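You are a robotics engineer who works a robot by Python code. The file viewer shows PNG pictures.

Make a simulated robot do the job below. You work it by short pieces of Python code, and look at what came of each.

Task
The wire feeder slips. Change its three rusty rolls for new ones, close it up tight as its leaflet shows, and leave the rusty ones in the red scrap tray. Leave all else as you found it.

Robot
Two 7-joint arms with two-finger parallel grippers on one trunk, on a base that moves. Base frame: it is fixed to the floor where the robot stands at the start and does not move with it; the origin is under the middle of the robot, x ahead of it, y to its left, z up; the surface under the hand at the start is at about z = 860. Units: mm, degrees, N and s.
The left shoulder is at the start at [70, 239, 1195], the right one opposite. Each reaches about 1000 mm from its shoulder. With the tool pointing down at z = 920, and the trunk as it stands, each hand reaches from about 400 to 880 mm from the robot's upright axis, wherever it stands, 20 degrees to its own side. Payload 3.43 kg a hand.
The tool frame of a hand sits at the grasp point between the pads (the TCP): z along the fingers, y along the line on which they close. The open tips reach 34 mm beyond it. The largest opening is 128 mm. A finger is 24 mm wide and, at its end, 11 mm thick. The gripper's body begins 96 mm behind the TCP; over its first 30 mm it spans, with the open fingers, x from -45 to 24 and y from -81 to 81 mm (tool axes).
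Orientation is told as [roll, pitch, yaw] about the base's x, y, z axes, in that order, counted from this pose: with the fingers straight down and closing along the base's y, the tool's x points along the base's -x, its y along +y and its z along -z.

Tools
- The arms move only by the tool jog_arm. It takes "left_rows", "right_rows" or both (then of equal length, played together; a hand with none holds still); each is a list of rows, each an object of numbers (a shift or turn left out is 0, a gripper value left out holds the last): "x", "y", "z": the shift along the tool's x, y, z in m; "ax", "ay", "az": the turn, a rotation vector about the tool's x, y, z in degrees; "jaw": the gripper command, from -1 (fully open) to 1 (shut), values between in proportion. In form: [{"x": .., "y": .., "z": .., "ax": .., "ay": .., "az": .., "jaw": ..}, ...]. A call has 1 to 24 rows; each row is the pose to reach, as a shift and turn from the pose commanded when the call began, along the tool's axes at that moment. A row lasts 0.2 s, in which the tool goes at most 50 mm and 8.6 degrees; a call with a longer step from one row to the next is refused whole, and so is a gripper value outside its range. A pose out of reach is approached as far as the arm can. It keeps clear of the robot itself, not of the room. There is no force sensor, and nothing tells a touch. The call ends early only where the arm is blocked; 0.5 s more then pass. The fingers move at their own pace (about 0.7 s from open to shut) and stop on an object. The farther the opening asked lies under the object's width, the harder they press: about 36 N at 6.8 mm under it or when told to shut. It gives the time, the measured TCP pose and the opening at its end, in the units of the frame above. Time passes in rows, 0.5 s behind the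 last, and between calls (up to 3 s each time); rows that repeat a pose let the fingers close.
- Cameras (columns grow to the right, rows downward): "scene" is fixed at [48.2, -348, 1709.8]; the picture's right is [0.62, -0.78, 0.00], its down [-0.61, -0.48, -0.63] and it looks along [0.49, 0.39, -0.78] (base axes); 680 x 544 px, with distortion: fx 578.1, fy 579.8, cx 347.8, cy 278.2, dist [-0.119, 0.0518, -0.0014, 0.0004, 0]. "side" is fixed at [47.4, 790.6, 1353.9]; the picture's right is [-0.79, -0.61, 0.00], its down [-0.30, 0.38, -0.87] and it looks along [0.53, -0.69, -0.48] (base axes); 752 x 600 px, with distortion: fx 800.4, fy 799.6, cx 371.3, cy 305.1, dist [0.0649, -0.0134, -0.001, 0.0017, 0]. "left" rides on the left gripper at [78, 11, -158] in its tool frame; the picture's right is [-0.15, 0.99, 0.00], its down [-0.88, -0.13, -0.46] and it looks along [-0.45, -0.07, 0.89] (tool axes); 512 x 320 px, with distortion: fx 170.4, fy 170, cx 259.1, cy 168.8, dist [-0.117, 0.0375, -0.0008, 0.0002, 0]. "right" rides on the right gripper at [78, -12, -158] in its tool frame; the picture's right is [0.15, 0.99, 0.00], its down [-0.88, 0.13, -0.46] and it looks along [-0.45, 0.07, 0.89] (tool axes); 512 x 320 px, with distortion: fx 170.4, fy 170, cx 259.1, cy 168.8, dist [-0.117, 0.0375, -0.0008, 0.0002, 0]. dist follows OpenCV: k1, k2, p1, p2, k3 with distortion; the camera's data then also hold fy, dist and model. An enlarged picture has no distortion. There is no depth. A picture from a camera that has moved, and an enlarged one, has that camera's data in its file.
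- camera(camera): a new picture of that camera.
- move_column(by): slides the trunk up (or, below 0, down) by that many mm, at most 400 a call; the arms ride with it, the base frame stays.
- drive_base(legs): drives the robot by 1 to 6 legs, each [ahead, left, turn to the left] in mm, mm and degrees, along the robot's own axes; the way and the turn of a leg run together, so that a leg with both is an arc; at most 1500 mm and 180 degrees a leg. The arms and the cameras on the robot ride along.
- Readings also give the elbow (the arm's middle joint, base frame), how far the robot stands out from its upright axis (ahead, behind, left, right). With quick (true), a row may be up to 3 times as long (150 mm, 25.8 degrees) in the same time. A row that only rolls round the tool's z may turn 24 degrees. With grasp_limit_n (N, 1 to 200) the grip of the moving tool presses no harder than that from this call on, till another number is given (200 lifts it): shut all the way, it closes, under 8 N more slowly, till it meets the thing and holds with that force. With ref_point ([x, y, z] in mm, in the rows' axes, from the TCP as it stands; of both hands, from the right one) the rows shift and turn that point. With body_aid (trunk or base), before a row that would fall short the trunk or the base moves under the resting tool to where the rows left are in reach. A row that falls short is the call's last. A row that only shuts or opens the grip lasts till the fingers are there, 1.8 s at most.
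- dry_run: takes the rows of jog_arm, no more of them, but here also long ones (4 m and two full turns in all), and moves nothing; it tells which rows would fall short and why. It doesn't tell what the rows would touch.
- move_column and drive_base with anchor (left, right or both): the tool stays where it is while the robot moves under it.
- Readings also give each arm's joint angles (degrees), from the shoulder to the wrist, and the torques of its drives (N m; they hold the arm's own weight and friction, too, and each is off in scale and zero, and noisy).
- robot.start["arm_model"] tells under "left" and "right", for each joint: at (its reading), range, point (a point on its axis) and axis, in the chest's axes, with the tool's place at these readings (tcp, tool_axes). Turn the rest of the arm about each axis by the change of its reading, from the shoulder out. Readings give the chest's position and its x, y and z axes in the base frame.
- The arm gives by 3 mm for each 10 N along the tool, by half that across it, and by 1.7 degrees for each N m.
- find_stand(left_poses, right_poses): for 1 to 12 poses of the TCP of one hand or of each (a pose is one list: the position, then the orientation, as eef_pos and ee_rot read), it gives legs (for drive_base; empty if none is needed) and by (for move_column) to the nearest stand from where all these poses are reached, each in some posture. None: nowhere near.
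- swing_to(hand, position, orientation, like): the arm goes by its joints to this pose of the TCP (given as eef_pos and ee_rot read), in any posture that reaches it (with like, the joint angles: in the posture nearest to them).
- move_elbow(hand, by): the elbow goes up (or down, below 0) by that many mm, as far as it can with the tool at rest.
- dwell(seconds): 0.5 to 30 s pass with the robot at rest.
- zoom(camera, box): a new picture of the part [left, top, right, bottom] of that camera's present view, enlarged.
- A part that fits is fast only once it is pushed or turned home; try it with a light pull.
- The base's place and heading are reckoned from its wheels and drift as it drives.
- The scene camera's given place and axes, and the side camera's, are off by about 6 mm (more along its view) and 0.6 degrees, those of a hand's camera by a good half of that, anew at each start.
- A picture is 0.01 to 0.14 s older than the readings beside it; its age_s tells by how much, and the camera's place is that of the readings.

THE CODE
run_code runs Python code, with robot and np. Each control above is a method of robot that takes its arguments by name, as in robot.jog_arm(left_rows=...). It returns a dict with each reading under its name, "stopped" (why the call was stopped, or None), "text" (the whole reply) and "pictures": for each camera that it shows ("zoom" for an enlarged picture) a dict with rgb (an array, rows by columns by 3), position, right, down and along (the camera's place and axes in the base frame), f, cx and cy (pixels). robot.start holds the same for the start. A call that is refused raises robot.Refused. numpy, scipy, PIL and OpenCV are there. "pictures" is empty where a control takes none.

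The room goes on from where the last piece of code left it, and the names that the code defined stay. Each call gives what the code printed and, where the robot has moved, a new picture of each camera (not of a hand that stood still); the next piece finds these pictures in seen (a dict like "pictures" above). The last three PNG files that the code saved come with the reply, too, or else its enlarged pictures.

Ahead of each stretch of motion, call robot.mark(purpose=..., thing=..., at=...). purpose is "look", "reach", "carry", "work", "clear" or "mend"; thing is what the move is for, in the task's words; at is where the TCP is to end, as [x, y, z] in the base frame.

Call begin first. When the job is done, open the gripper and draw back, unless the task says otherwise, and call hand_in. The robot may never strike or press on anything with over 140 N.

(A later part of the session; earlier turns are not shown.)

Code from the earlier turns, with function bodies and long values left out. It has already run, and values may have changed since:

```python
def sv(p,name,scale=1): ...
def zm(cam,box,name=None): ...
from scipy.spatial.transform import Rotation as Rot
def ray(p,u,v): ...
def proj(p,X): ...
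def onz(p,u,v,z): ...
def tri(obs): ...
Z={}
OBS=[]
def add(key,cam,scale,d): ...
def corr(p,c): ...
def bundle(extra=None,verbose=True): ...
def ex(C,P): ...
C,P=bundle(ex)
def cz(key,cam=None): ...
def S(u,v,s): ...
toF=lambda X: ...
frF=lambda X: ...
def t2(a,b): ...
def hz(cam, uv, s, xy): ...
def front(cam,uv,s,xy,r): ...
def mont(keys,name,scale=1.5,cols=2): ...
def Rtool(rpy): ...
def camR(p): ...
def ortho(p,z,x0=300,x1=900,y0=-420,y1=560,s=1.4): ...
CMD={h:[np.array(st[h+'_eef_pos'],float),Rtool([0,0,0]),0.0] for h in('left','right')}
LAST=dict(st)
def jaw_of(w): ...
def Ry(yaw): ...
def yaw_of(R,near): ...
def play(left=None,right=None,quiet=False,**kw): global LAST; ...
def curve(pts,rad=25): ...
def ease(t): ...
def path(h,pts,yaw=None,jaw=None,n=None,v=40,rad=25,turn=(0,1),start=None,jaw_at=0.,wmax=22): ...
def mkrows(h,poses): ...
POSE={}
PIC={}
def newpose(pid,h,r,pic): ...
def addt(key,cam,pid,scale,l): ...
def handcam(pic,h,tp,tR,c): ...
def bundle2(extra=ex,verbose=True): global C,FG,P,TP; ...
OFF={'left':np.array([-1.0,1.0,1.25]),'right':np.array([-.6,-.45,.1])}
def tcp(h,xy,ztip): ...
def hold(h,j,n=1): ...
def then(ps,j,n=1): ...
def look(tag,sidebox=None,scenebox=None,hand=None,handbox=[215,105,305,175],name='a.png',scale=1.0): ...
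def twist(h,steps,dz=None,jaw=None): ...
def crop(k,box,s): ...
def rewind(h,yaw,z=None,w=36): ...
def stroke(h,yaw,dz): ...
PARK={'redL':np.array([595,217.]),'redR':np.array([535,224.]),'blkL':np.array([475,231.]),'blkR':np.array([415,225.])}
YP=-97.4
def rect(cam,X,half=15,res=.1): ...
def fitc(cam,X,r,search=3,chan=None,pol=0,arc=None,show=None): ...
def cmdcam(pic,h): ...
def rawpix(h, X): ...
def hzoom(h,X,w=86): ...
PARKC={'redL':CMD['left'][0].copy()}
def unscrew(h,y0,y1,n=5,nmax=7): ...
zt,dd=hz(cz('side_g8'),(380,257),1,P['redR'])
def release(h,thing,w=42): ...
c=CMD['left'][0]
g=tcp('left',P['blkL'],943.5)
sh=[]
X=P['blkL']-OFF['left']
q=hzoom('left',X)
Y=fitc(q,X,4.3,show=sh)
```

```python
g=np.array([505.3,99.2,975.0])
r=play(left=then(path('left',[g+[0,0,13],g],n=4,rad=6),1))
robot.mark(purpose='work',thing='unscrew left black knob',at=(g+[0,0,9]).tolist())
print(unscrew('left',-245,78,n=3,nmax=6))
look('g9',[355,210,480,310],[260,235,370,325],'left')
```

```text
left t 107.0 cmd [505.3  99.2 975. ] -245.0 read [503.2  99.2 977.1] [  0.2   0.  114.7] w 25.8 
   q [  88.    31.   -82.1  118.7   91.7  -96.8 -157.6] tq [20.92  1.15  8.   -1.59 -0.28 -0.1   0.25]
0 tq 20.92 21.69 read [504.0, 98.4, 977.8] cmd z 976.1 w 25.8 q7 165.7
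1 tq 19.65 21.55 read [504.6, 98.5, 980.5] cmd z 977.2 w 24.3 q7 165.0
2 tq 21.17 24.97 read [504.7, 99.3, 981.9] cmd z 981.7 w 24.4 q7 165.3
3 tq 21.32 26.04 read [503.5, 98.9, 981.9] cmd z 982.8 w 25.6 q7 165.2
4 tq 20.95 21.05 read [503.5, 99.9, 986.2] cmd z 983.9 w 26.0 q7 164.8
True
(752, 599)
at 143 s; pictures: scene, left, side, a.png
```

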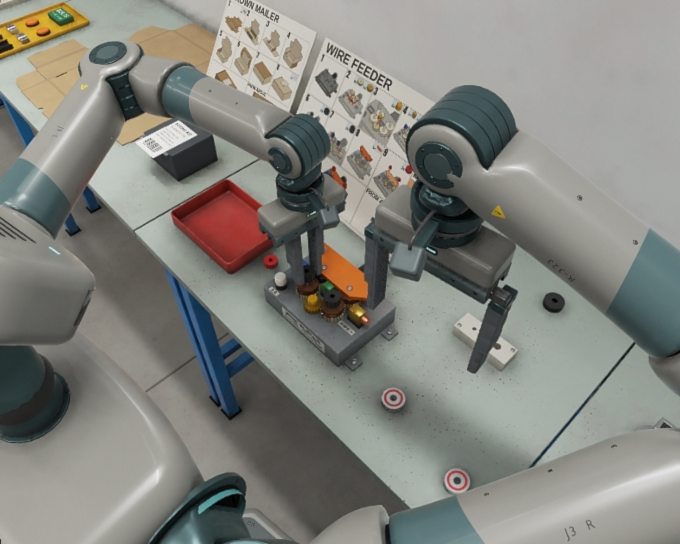

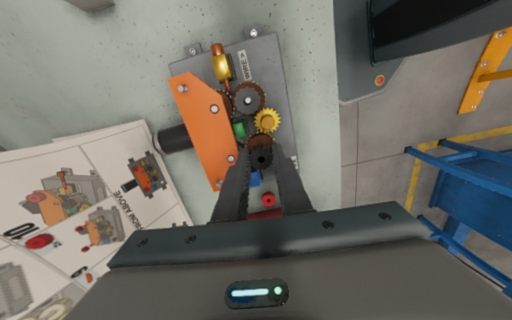

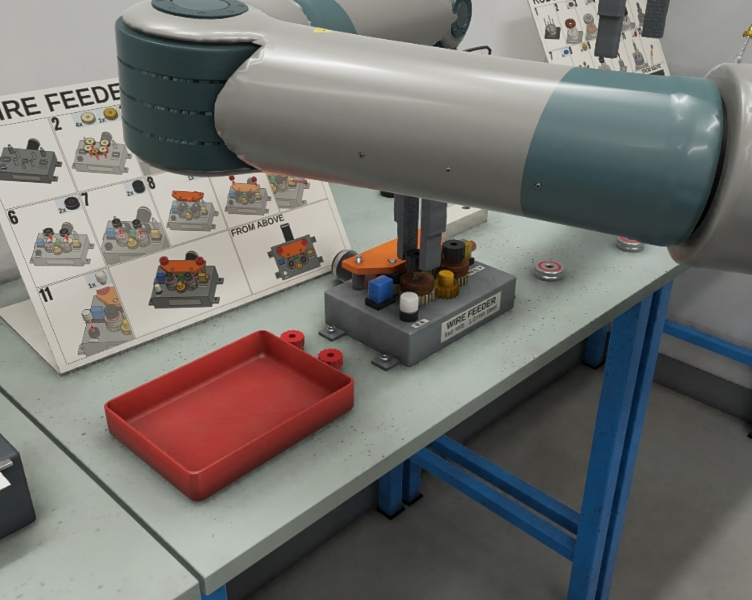

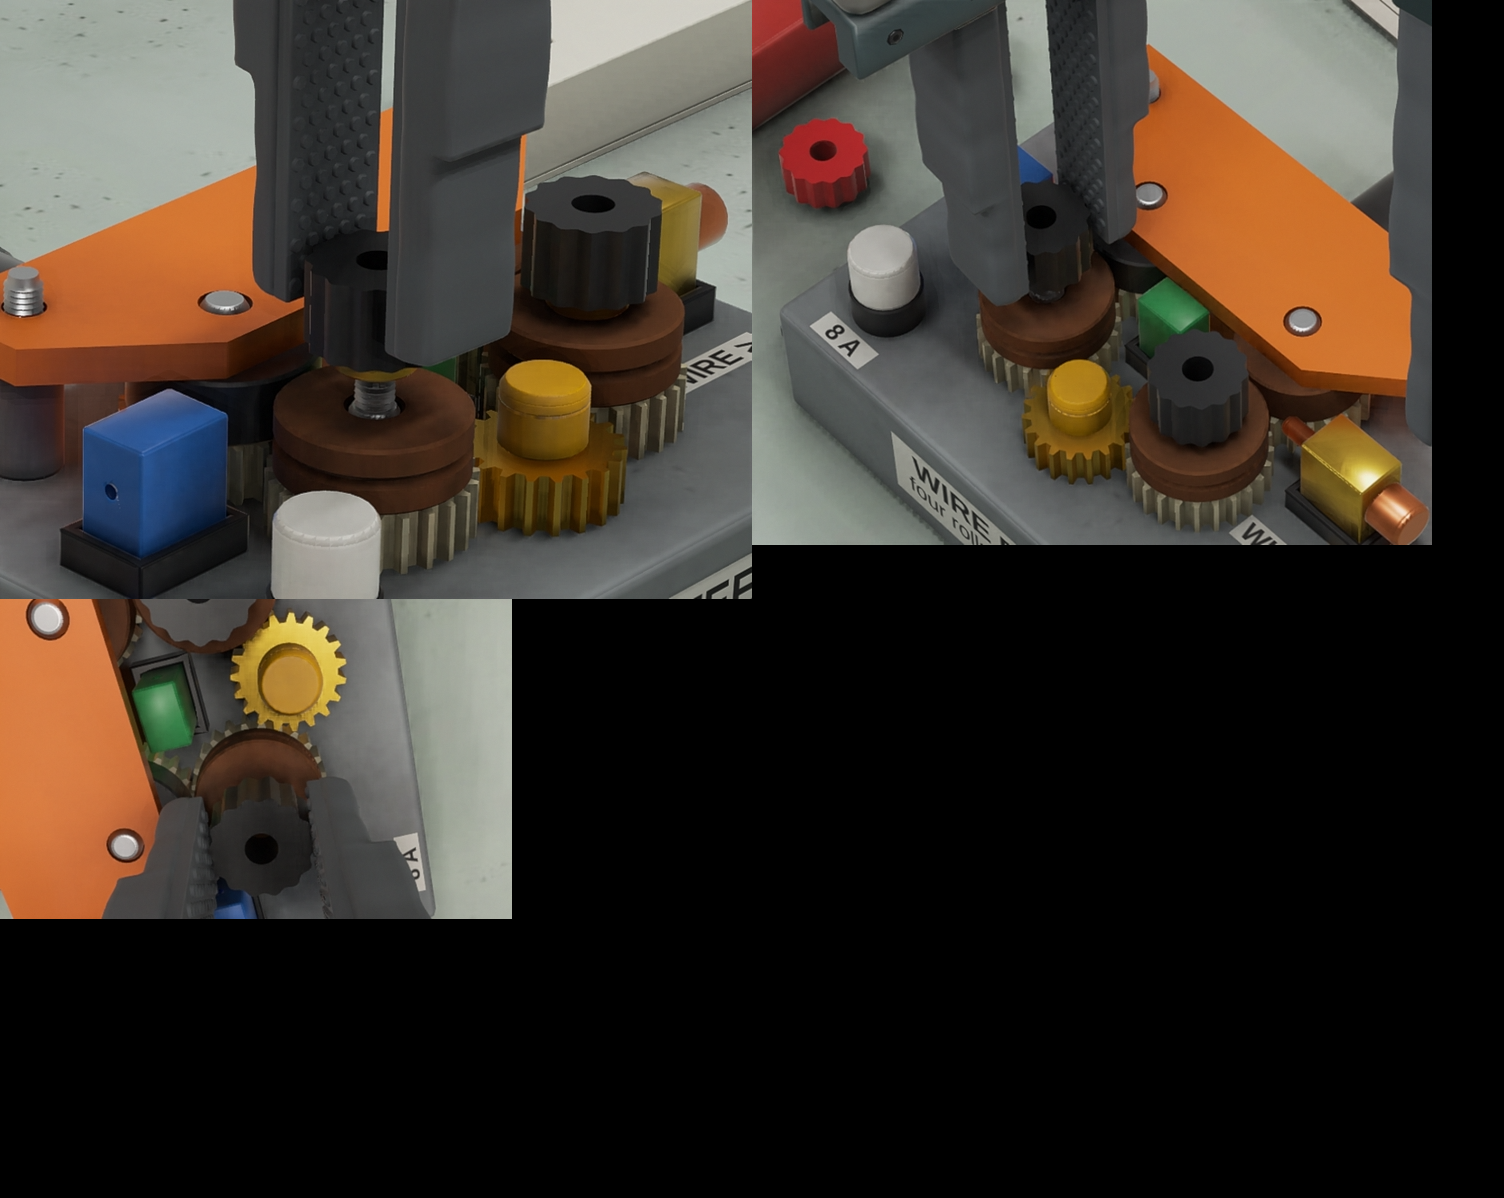

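```python
zt,dd=hz(cz('side_g9'),(378,260),1,P['blkL']);print(zt,dd)
c=CMD['left'][0];g=np.r_[PARK['blkL'],c[2]-(zt-22-860.0)];print(g)
robot.mark(purpose='carry',thing='left black knob, to the table',at=g.tolist())
r=play(left=path('left',[c+[0,0,34],[g[0],g[1],c[2]+34],g+[0,0,3]],yaw=YP,n=21,rad=30)+[(g+[0,0,1],Ry(YP),None),(g,Ry(YP),None)])
PARKC['blkL']=g.copy()
release('left','left black knob');c=CMD['left'][0]
g=tcp('left',P['blkR'],943.5)
robot.mark(purpose='reach',thing='right black knob',at=g.tolist())
r=play(left=path('left',[[c[0],c[1],1015],[g[0],g[1],1015],g+[0,0,19]],yaw=-250,n=22,rad=30,turn=(.18,1)))
sh=[];X=P['blkR']-OFF['left'];q=hzoom('left',X);Y=fitc(q,X,4.3,show=sh);print(X,Y)
mont([q]+sh,'a.png',1.2)
```

```text
962.3048757791779 0.15636885283413662
[475.  231.  903.6]
left t 147.8 cmd [475.  231.  903.6] -97.4 read [474.3 231.4 904.5] [  0.    0.  -97.4] w 26.0 
   q [ 82.7  51.1 -88.1 128.3  83.8 -89.8 -20.4] tq [16.65  0.69  7.12 -1.07  0.03  0.1   0.16]
left t 153.4 cmd [496.85  36.27 994.5 ] -250.0 read [495.4  35.9 996.4] [  0.    0.  110.2] w 42.1 
   q [  89.3   22.   -80.6  115.4   93.3  -98.6 -156.4] tq [21.26 -0.2   7.71 -1.85  0.    0.12  0.13]
[496.85  36.27 951.62] (array([497.8 ,  36.07, 951.62]), np.float64(4.29), 0.02)
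at 153 s; pictures: scene, left, side, a.png
```

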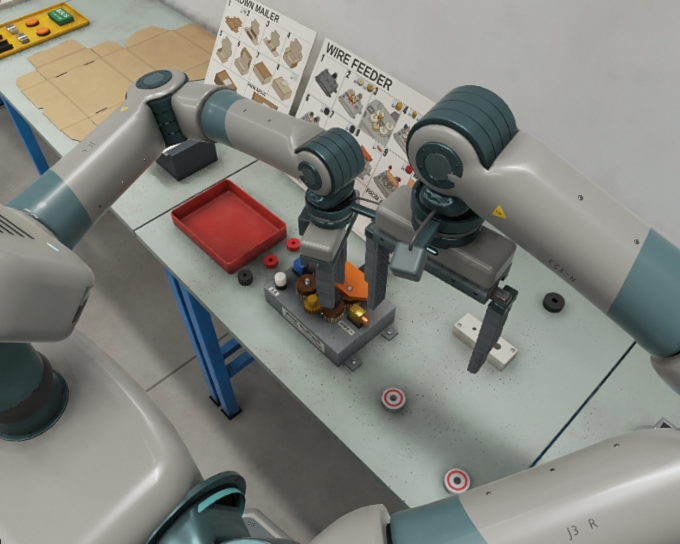

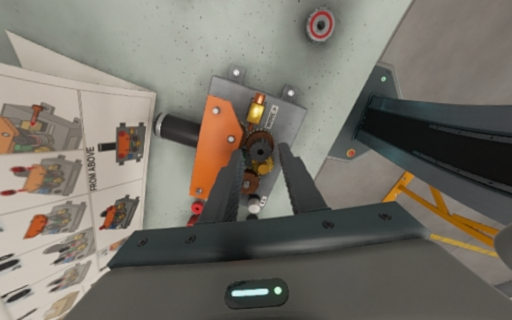

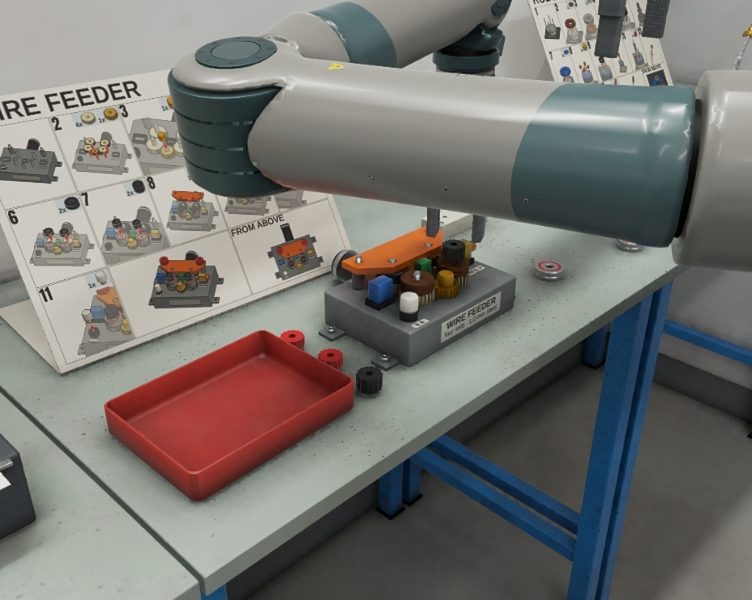

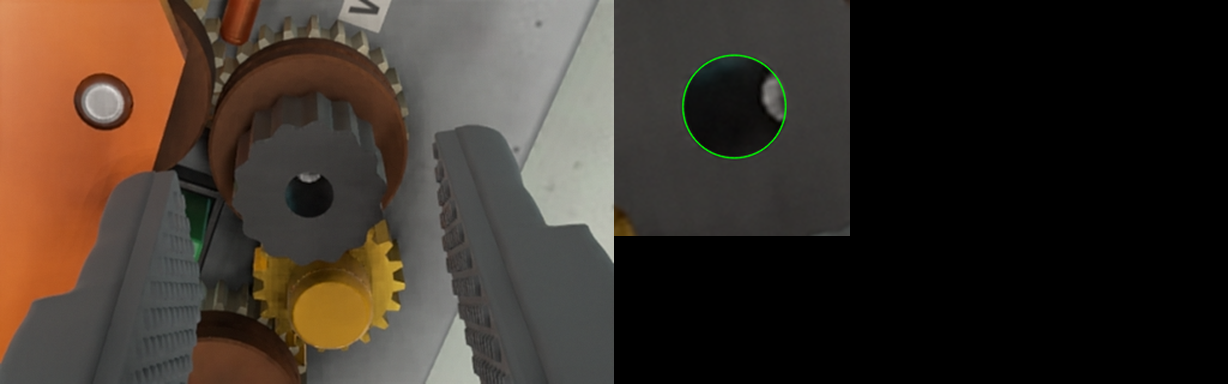

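```python
g=np.array([497.6,36.2,975.0])
r=play(left=then(path('left',[g+[0,0,13],g],n=4,rad=6),1))
robot.mark(purpose='work',thing='unscrew right black knob',at=(g+[0,0,9]).tolist())
print(unscrew('left',-250,72,n=5,nmax=6))
look('g10',[385,200,510,300],[275,250,385,340],'left')
```

```text
left t 155.1 cmd [497.6  36.2 975. ] -250.0 read [496.4  36.4 979. ] [  0.1  -0.1 110.1] w 24.9 
   q [  87.6   22.2  -81.7  115.4   91.2  -97.7 -156.8] tq [22.43  0.58  7.86 -2.64 -0.57 -0.35  0.15]
0 tq 22.43 21.56 read [495.7, 35.2, 979.1] cmd z 976.1 w 24.8 q7 165.2
1 tq 22.56 23.94 read [497.1, 34.8, 979.3] cmd z 977.2 w 24.6 q7 165.2
2 tq 21.96 22.75 read [495.9, 36.3, 980.4] cmd z 978.3 w 25.4 q7 165.0
3 tq 21.55 22.45 read [496.0, 35.8, 981.6] cmd z 979.4 w 25.8 q7 165.2
4 tq 22.18 21.86 read [497.8, 37.0, 985.2] cmd z 983.9 w 26.2 q7 165.0
True
(752, 599)
at 191 s; pictures: scene, left, side, a.png
```

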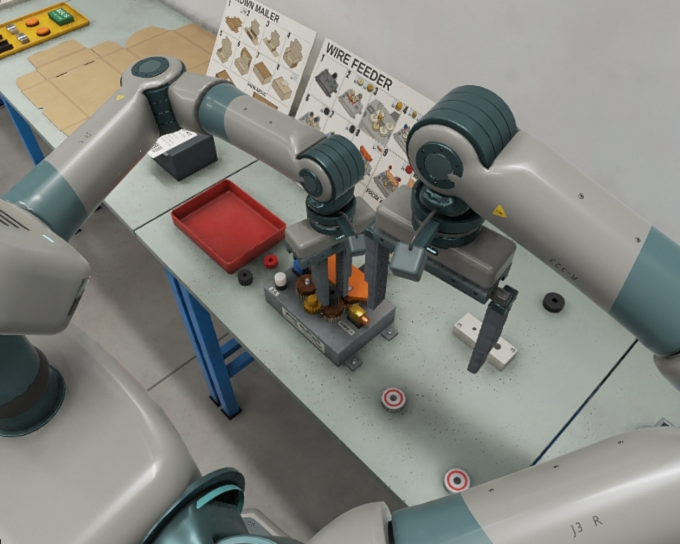

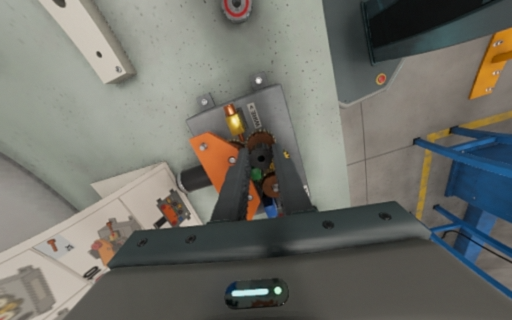

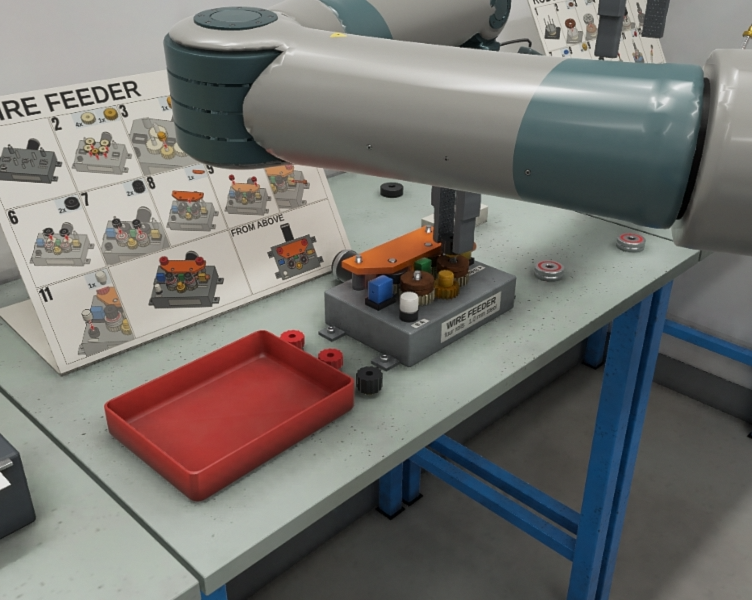

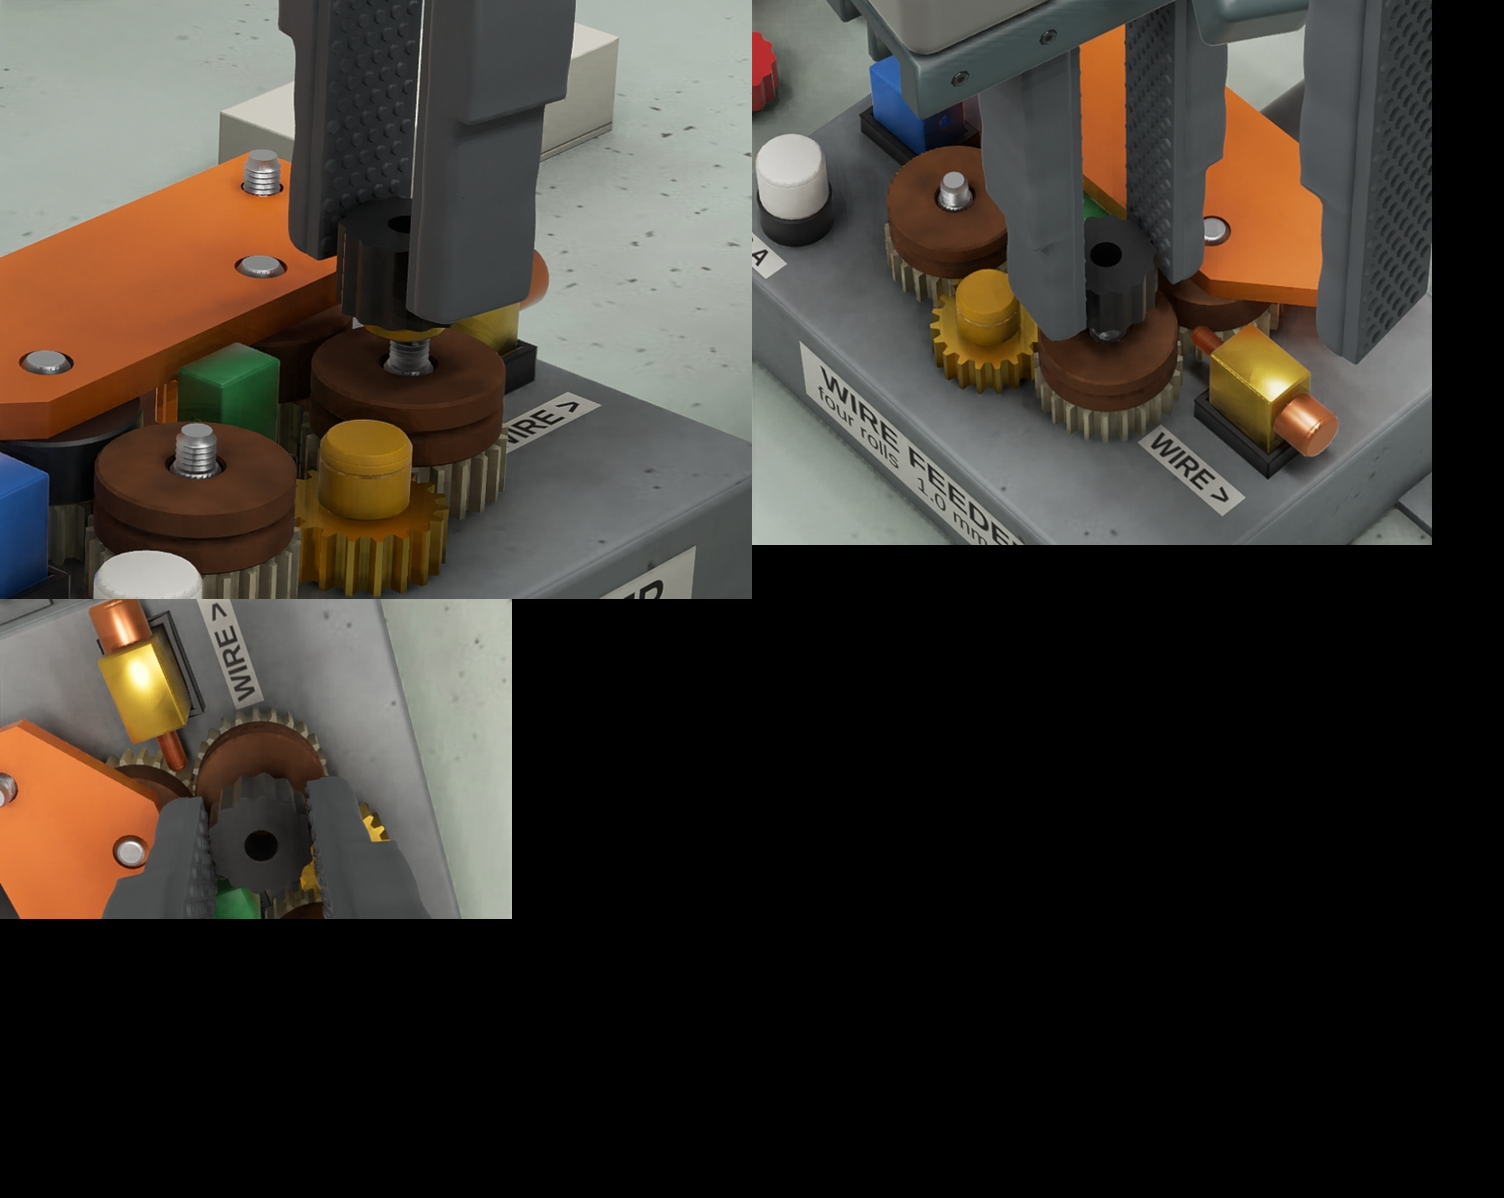

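```python
O=np.r_[(P['blkL'][:2]+P['blkR'][:2])/2,0]
zt,dd=hz(cz('side_g10'),(408,224),1,P['blkR']);print(zt,dd)
c=CMD['left'][0];PARK['blkR']=np.array([418,222.]);g=np.r_[PARK['blkR'],c[2]-(zt-22-860.0)];print(g)
L=path('left',[c+[0,0,34],[g[0],g[1],c[2]+34],g+[0,0,3]],yaw=YP,n=22,rad=30)+[(g+[0,0,1],Ry(YP),None),(g,Ry(YP),None)]
B=frF([53.2,0,940]);gb=tcp('right',B,936)
Rr=hold('right',None,7)+path('right',[[gb[0],gb[1]-15,1060],gb+[0,0,26]],yaw=YP,jaw=jaw_of(66),n=17,rad=50)
print([int(np.linalg.norm(a[0][:2]-b[0][:2])) for a,b in zip(L,Rr)])
print(robot.dry_run(left_rows=mkrows('left',L),right_rows=mkrows('right',Rr))['text'])
```

```text
961.9779702771143 1.7557083893372296
[418.   222.   903.92]
[236, 236, 238, 246, 256, 268, 282, 288, 292, 295, 296, 296, 296, 295, 284, 268, 253, 240, 229, 222, 216, 213, 210, 209]
every row is in reach
at 191 s; pictures: scene, side
```

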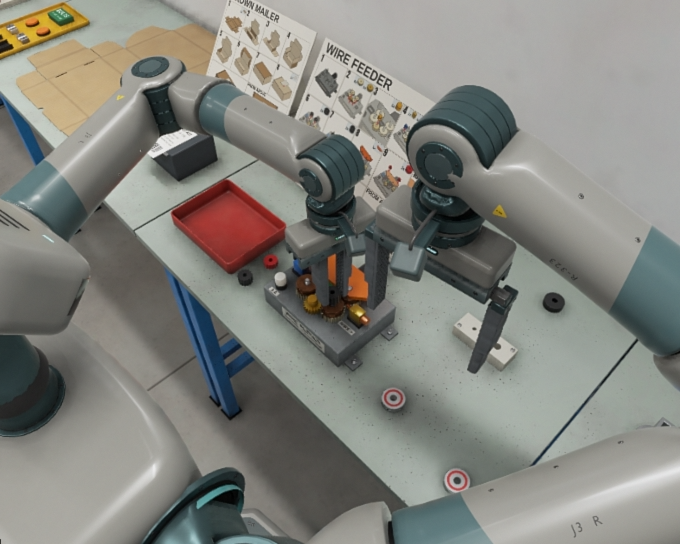

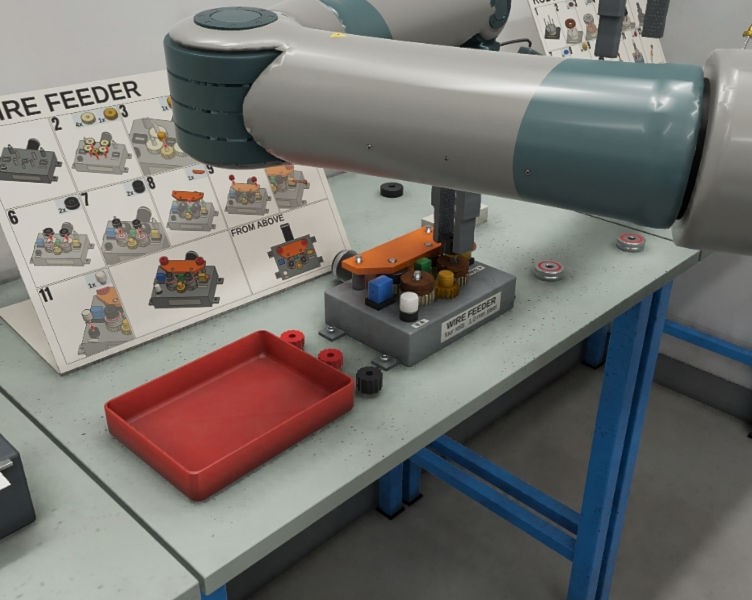

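```python
robot.mark(purpose='carry',thing='right black knob, to the table',at=g.tolist())
r=play(left=L);PARKC['blkR']=g.copy()
release('left','right black knob')
robot.mark(purpose='reach',thing='orange bridge of the wire feeder',at=gb.tolist())
r=play(right=path('right',[[gb[0],gb[1]-15,1060],gb+[0,0,26]],yaw=YP,jaw=jaw_of(66),n=14,rad=50))
sh=[];qs=[]
for n in('pinL','pinR'):
    X=P[n]-OFF['right'];q=hzoom('right',X);qs.append(q);print(n,X,fitc(q,X,5.45,show=sh))
mont(qs+sh,'a.png',1.2)
```

```text
left t 197.2 cmd [418.   222.   903.92] -97.4 read [417.5 221.5 905.1] [ -0.1   0.  -97.3] w 26.2 
   q [ 77.   51.5 -83.7 137.8  81.6 -93.4 -11.7] tq [15.05  1.87  6.17 -0.16  0.03 -0.05  0.2 ]
right t 201.6 cmd [552.95  62.13 995.9 ] -97.4 read [554.2  61.8 995.8] [  0.2   0.  -97.5] w 65.7 
   q [102.4   8.3 -99.4  95.7 -78.7  81.3   2.9] tq [26.01  1.41 11.72 -2.87 -0.07  0.07 -0.01]
pinL [543.96  95.58 940.01] (array([543.14,  94.04, 940.01]), np.float64(5.44), 0.02)
pinR [535.75  32.19 940.04] (array([534.81,  30.45, 940.04]), np.float64(5.43), 0.02)
at 202 s; pictures: scene, right, left, side, a.png
```

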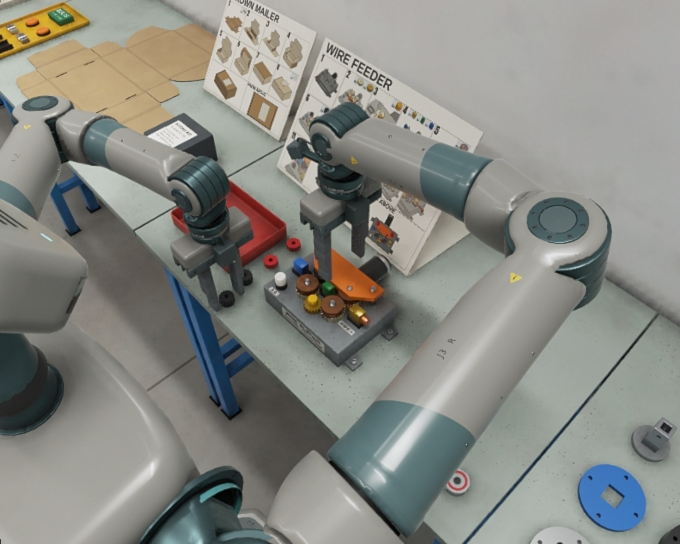

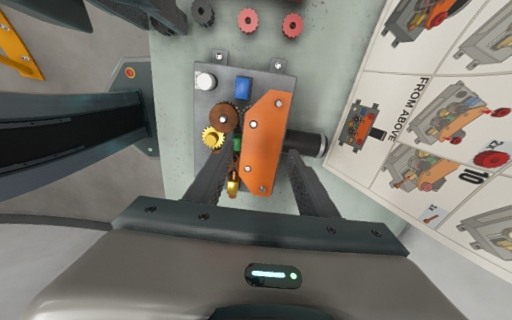

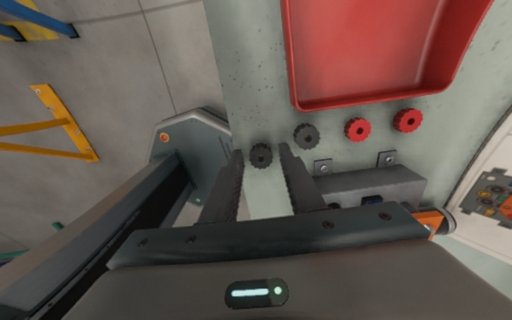

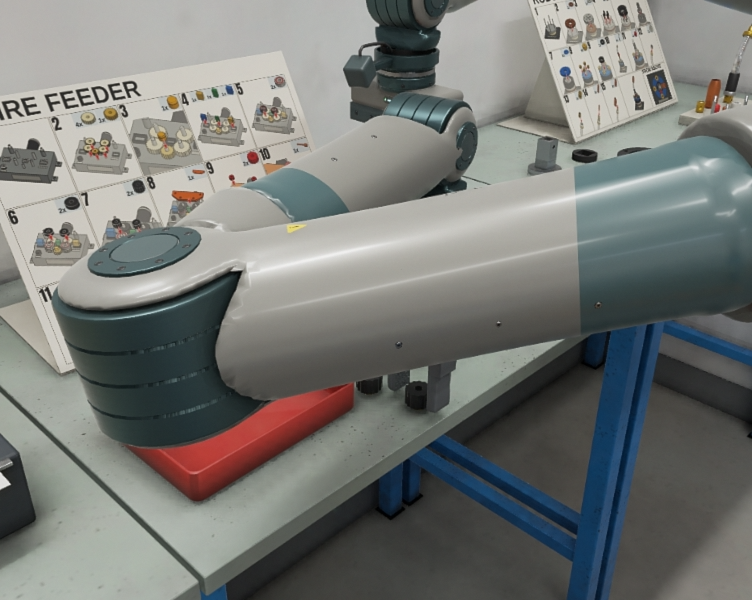

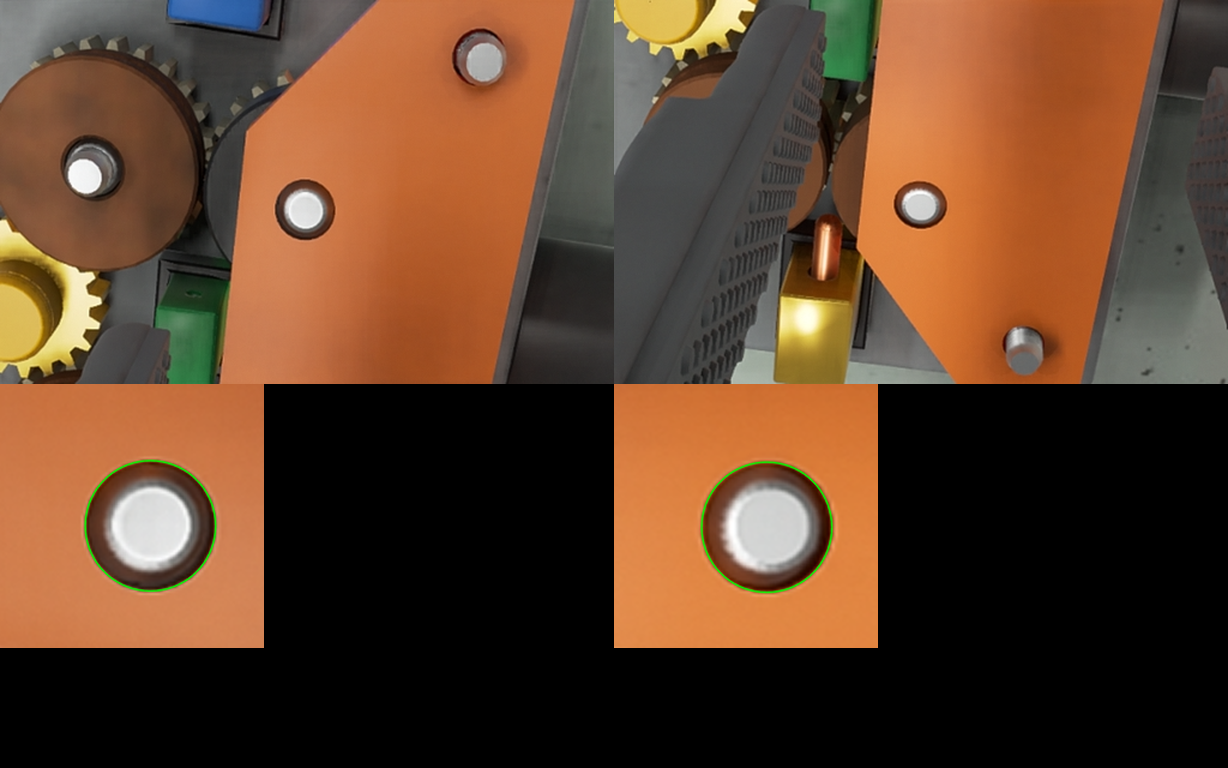

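```python
def addauto(key,cam,q,name,X,r,**kw):
    Y,rr,e=fitc(q,X,r,**kw);u,v=proj(q,Y);OBS.append((key,cam,name,u,v));return Y,rr,e
Z['right_b1'],Z['right_b2']=zm('right',[215,98,301,152]),zm('right',[205,140,291,194])
Z['right_b3']=zm('right',[170,65,276,160])
newpose('R1','right',LAST,Z['right_b1'])
for k in('right_b1','right_b2','right_b3'): PIC[k]='R1'
OFF['right']=np.array([.3,1.2,-.3]);sh=[]
print(addauto('right_b1','right',cmdcam(Z['right_b1'],'right'),'pinL',P['pinL']-OFF['right'],5.45,show=sh))
print(addauto('right_b2','right',cmdcam(Z['right_b2'],'right'),'pinR',P['pinR']-OFF['right'],5.45,show=sh))
Z['scene_b']=zm('scene',[285,225,395,315])
mont(['right_b3','right_b2'],'a.png',1.5);sv(Z['scene_b'],'b.png',1.6)
```

```text
(array([543.23,  94.09, 940.41]), np.float64(5.43), 0.02)
(array([534.84,  30.65, 940.44]), np.float64(5.42), 0.03)
at 202 s; pictures: a.png, b.png
```

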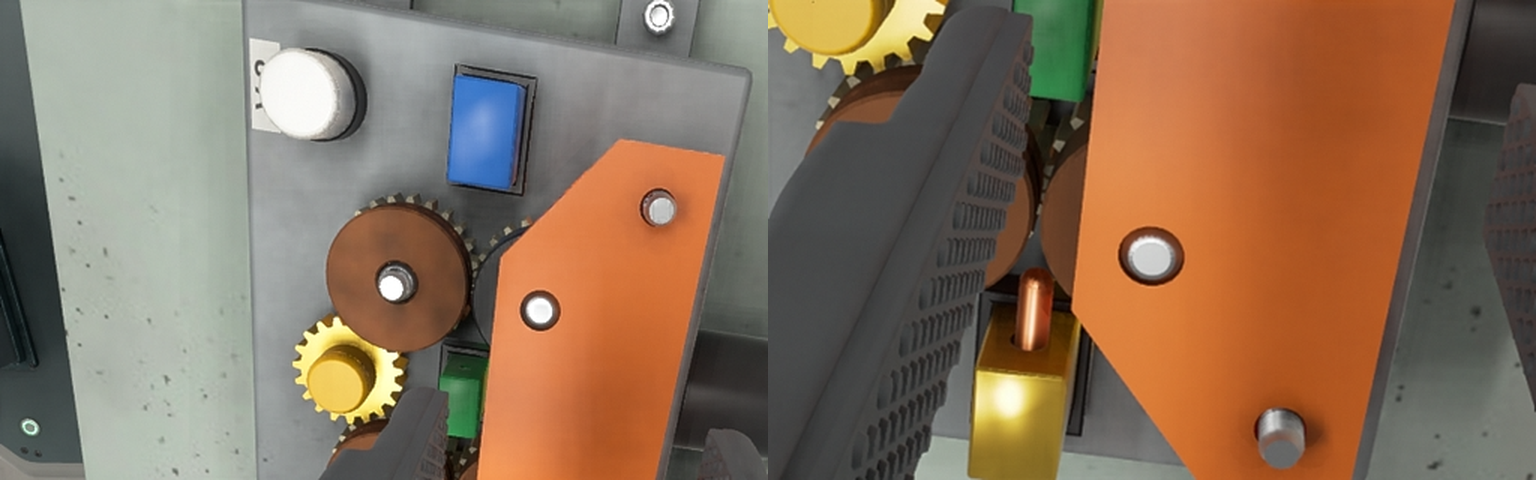

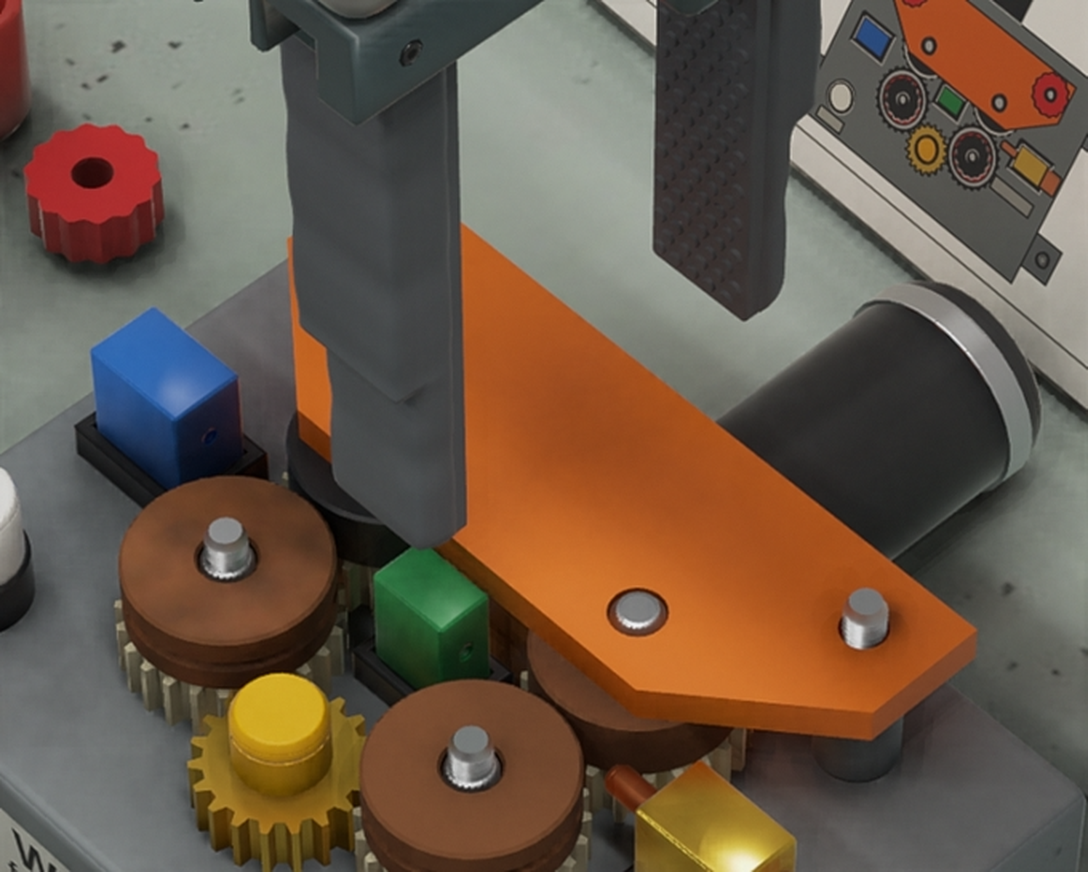

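```python
add('scene_b','scene',1.6,dict(sFL=(226,529),sFR=(470,739),sBR=(867,600)))
add('right_b3','right',1.5,dict(sFL=(394,288),sBL=(661,210),yel=(335,383),fuse=(300,93)))
add('right_b2','right',1.5,dict(sBR=(515,448)))
add('side_g10','side',1,dict(sFL=(197,432),sBR=(262,157)));add('side_g9','side',1,dict(sBL=(22,274)));add('scene_p1','scene',1,dict(sBL=(606,352)))
addt('scene_b','scene','R1',1.6,[((1,1),(654,249)),((-1,1),(744,321)),((-1,-1),(465,524))])
addt('right_b3','right','R1',1.5,[((1,-1),(447,392)),((1,1),(709,430))]);addt('right_b2','right','R1',1.5,[((1,-1),(264,15))])
bundle2()
O=np.r_[(P['blkL'][:2]+P['blkR'][:2])/2,0]
def tcam(k): 
    h=POSE[PIC[k]]['h'];return handcam(Z[k],h,*TP[PIC[k]],C[h])
q=tcam('right_b3');zb=P['pinL'][2]
for uv in[(620,139),(724,156),(502,258),(662,478),(478,478)]: print('bridge',toF(onz(q,*S(*uv,1.5),zb)))
scb=cz('scene_b')
for uv in[(976,630),(872,713),(638,692)]: print('bridge',toF(onz(scb,*S(*uv,1.6),zb)))
s10=cz('side_g10')
for a,b in[((181,366),(374,578)),((237,344),(489,598)),((279,358),(437,628))]:
    print('green',a,b,[ (toF(X),e) for X,e in [tri([(s10,*a),(scb,*S(*b,1.6))])]])
for n in('sFL','sBL','sBR','pinL','pinR','yel'): print(n,toF(P[n]))
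```

```text
rms 0.7919859349791147 max 2.7835914189363944 28 finger [-0.3 -0.1 -0.1]
scene [-0.03 -1.04  5.15  0.8   0.08 -0.65]
side [ 3.45  1.14  1.76  0.02  0.17 -0.05]
left [-2.75 -1.65  2.5  -0.05  0.06  0.22]
right [-1.55  0.28 -2.61 -0.11 -0.12  0.04]
blkL [504.12  99.94 953.78]
blkR [495.57  36.6  953.79]
fuse [483.82 145.   933.38]
hl [ 629.31 -215.65  885.84]
hs [ 635.83 -165.98  885.89]
n1 [ 445.57 -131.41  873.74]
n2 [ 394.07 -285.58  873.81]
n3 [ 793.73 -247.74  873.8 ]
pinL [543.56  94.81 940.35]
pinR [535.35  31.4  940.38]
redL [573.39 121.18 957.17]
redR [557.4   -1.85 957.19]
sBL [573.3  121.22 947.07]
sBR [557.67  -1.54 947.21]
sFL [504.33  99.8  938.79]
yel [484.01  70.35 931.38]
L0 [ 410.97  162.85 1181.1 ] -cmd [0.17 0.65 1.2 ] -read [0.17 0.65 1.2 ] -cam [ 1.45 -0.07 -0.59] rot [-0.09  0.1   0.07] tip-cmdtip [0.11 0.6  1.2 ]
R0 [ 402.88 -181.5  1189.77] -cmd [-0.62 -0.8   0.17] -read [-0.62 -0.8   0.17] -cam [-0.64 -0.9   0.  ] rot [-0.01  0.06 -0.13] tip-cmdtip [-0.65 -0.81  0.17]
L1 [ 572.4   123.83 1013.39] -cmd [-0.9   0.83  1.39] -read [-0.5   0.33 -0.21] -cam [ 1.17 -0.72  0.12] rot [-0.14  0.09 -0.02] tip-cmdtip [-0.95  0.74  1.39]
R1 [552.91  62.82 995.93] -cmd [-0.04  0.68  0.03] -read [-1.29  1.02  0.13] -cam [ 0.24  0.49 -0.44] rot [ 0.02 -0.18  0.16] tip-cmdtip [0.06 0.7  0.03]
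bridge [ 53.58  75.86 940.35]
bridge [ 79.59  75.93 940.35]
bridge [ 28.22  43.82 940.35]
bridge [ 82.03 -11.42 940.35]
bridge [ 28.19 -19.45 940.35]
bridge [ 79.65 -75.85 940.35]
bridge [ 53.42 -76.19 940.35]
bridge [ 27.31 -45.13 940.35]
green (181, 366) (374, 578) [(array([ 18.52,  10.8 , 935.8 ]), array([4.6, 4.6]))]
green (237, 344) (489, 598) [(array([ 25.82,  -8.92, 934.9 ]), array([0., 0.]))]
green (279, 358) (437, 628) [(array([ 14.03,  -8.24, 936.  ]), array([0., 0.]))]
sFL [  0.38  31.84 938.79]
sBL [ 66.02  61.96 947.07]
sBR [ 66.33 -61.78 947.21]
pinL [ 39.94  31.94 940.35]
pinR [ 39.96 -31.99 940.38]
yel [-15.97   0.02 931.38]
at 202 s; pictures: none, as the robot has not moved
```

```python
yawF=np.radians(-7.36);RF=Rot.from_euler('z',yawF).as_matrix()
OFF['right']=np.array([.1,.8,0.])
gb=tcp('right',frF([54,0,0]),936.1)
r=play(right=then(path('right',[gb+[0,0,10],gb],n=5,rad=5),1))
robot.mark(purpose='carry',thing='orange bridge, off its studs',at=(gb+[0,0,5]).tolist())
r=play(right=path('right',[gb+[0,0,5]],n=3))
look('b2',None,[285,225,395,315],'right',handbox=[190,95,320,200],scale=1.1)
```

```text
right t 203.9 cmd [553.3   60.56 970.1 ] -97.4 read [553.   60.  971.6] [  0.3  -0.2 -97.3] w 51.3 
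   q [ 100.6    8.5 -100.7   96.5  -81.    79.9    3.7] tq [25.11 -0.91 11.51 -1.45  0.49 -0.3   0.02]
right t 204.8 cmd [553.3   60.56 975.1 ] -97.4 read [553.4  60.6 975. ] [  0.5  -0.1 -97.4] w 51.3 
   q [ 100.9    8.5 -100.5   96.7  -80.8   80.1    3.8] tq [25.93  0.24 12.41 -1.4   0.86  0.    0.  ]
(748, 599)
at 205 s; pictures: scene, right, side, a.png
```

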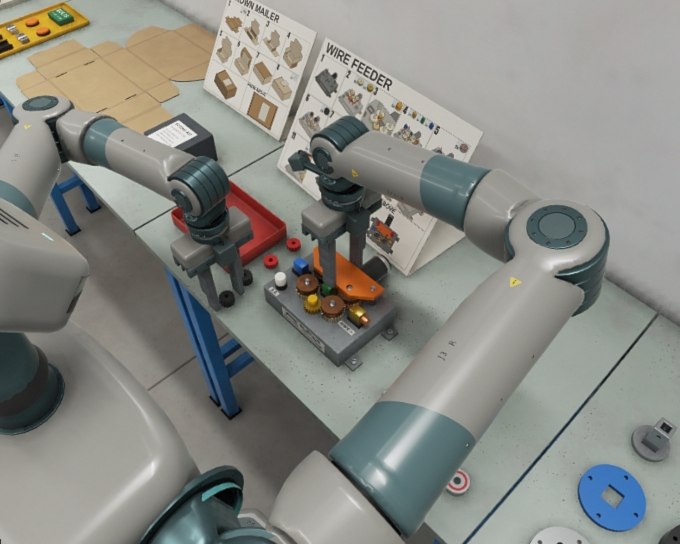

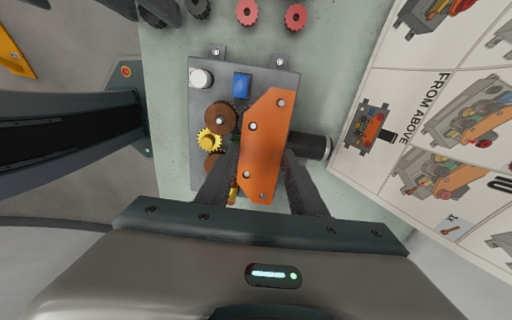

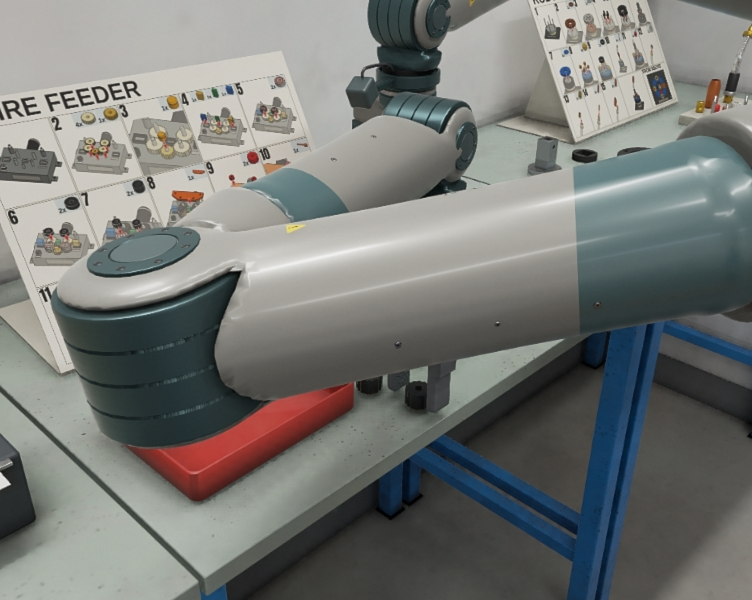

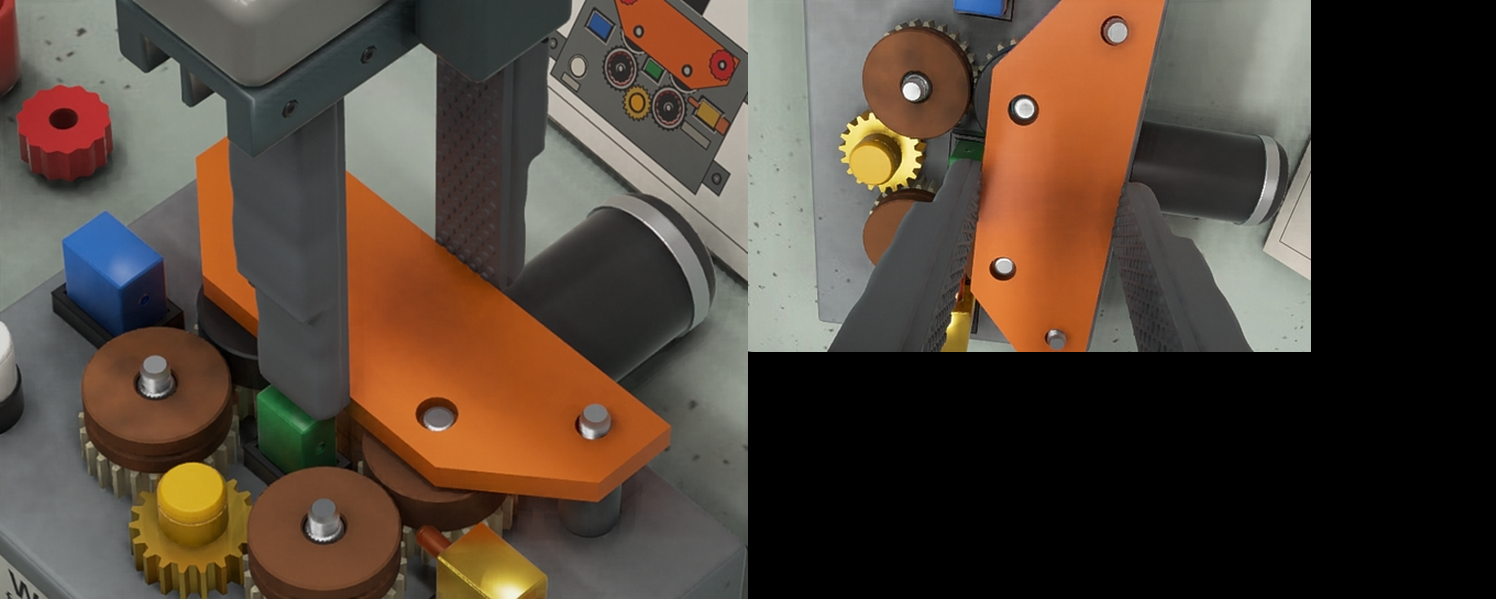

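```python
c=CMD['right'][0];g=np.array([540,-165,897.7]);PARKC['bridge']=g.copy();GB=gb.copy()
robot.mark(purpose='carry',thing='orange bridge, to the table',at=g.tolist())
ps=path('right',[c+[0,0,18]],n=5)
r=play(right=ps)
if r['right_grip_width']>48 and abs(r['right_eef_pos'][2]-CMD['right'][0][2])<2.5:
    r=play(right=path('right',[c+[0,0,42],[g[0],g[1],c[2]+42],g+[0,0,3]],n=14,rad=24)+[(g+[0,0,1],Ry(YP),None),(g,Ry(YP),None)])
look('b3',None,[285,225,395,315],'right',handbox=[190,95,320,200],scale=1.1)
```

```text
right t 206.4 cmd [553.3   60.56 993.1 ] -97.4 read [551.4  59.  993.5] [  0.1  -0.2 -97.4] w 51.3 
   q [102.2   8.7 -99.2  96.3 -79.   81.5   3.2] tq [26.32  1.49 12.17 -2.92 -0.09  0.03 -0.05]
right t 209.9 cmd [ 540.  -165.   897.7] -97.4 read [ 539.7 -167.1  899.2] [ -0.2  -0.1 -97.2] w 51.3 
   q [  95.4   37.8 -105.7  114.8  -91.4   77.    -6.2] tq [22.3  -0.76 11.13 -1.64 -0.08 -0.17 -0.05]
(748, 599)
at 210 s; pictures: scene, right, side, a.png
```

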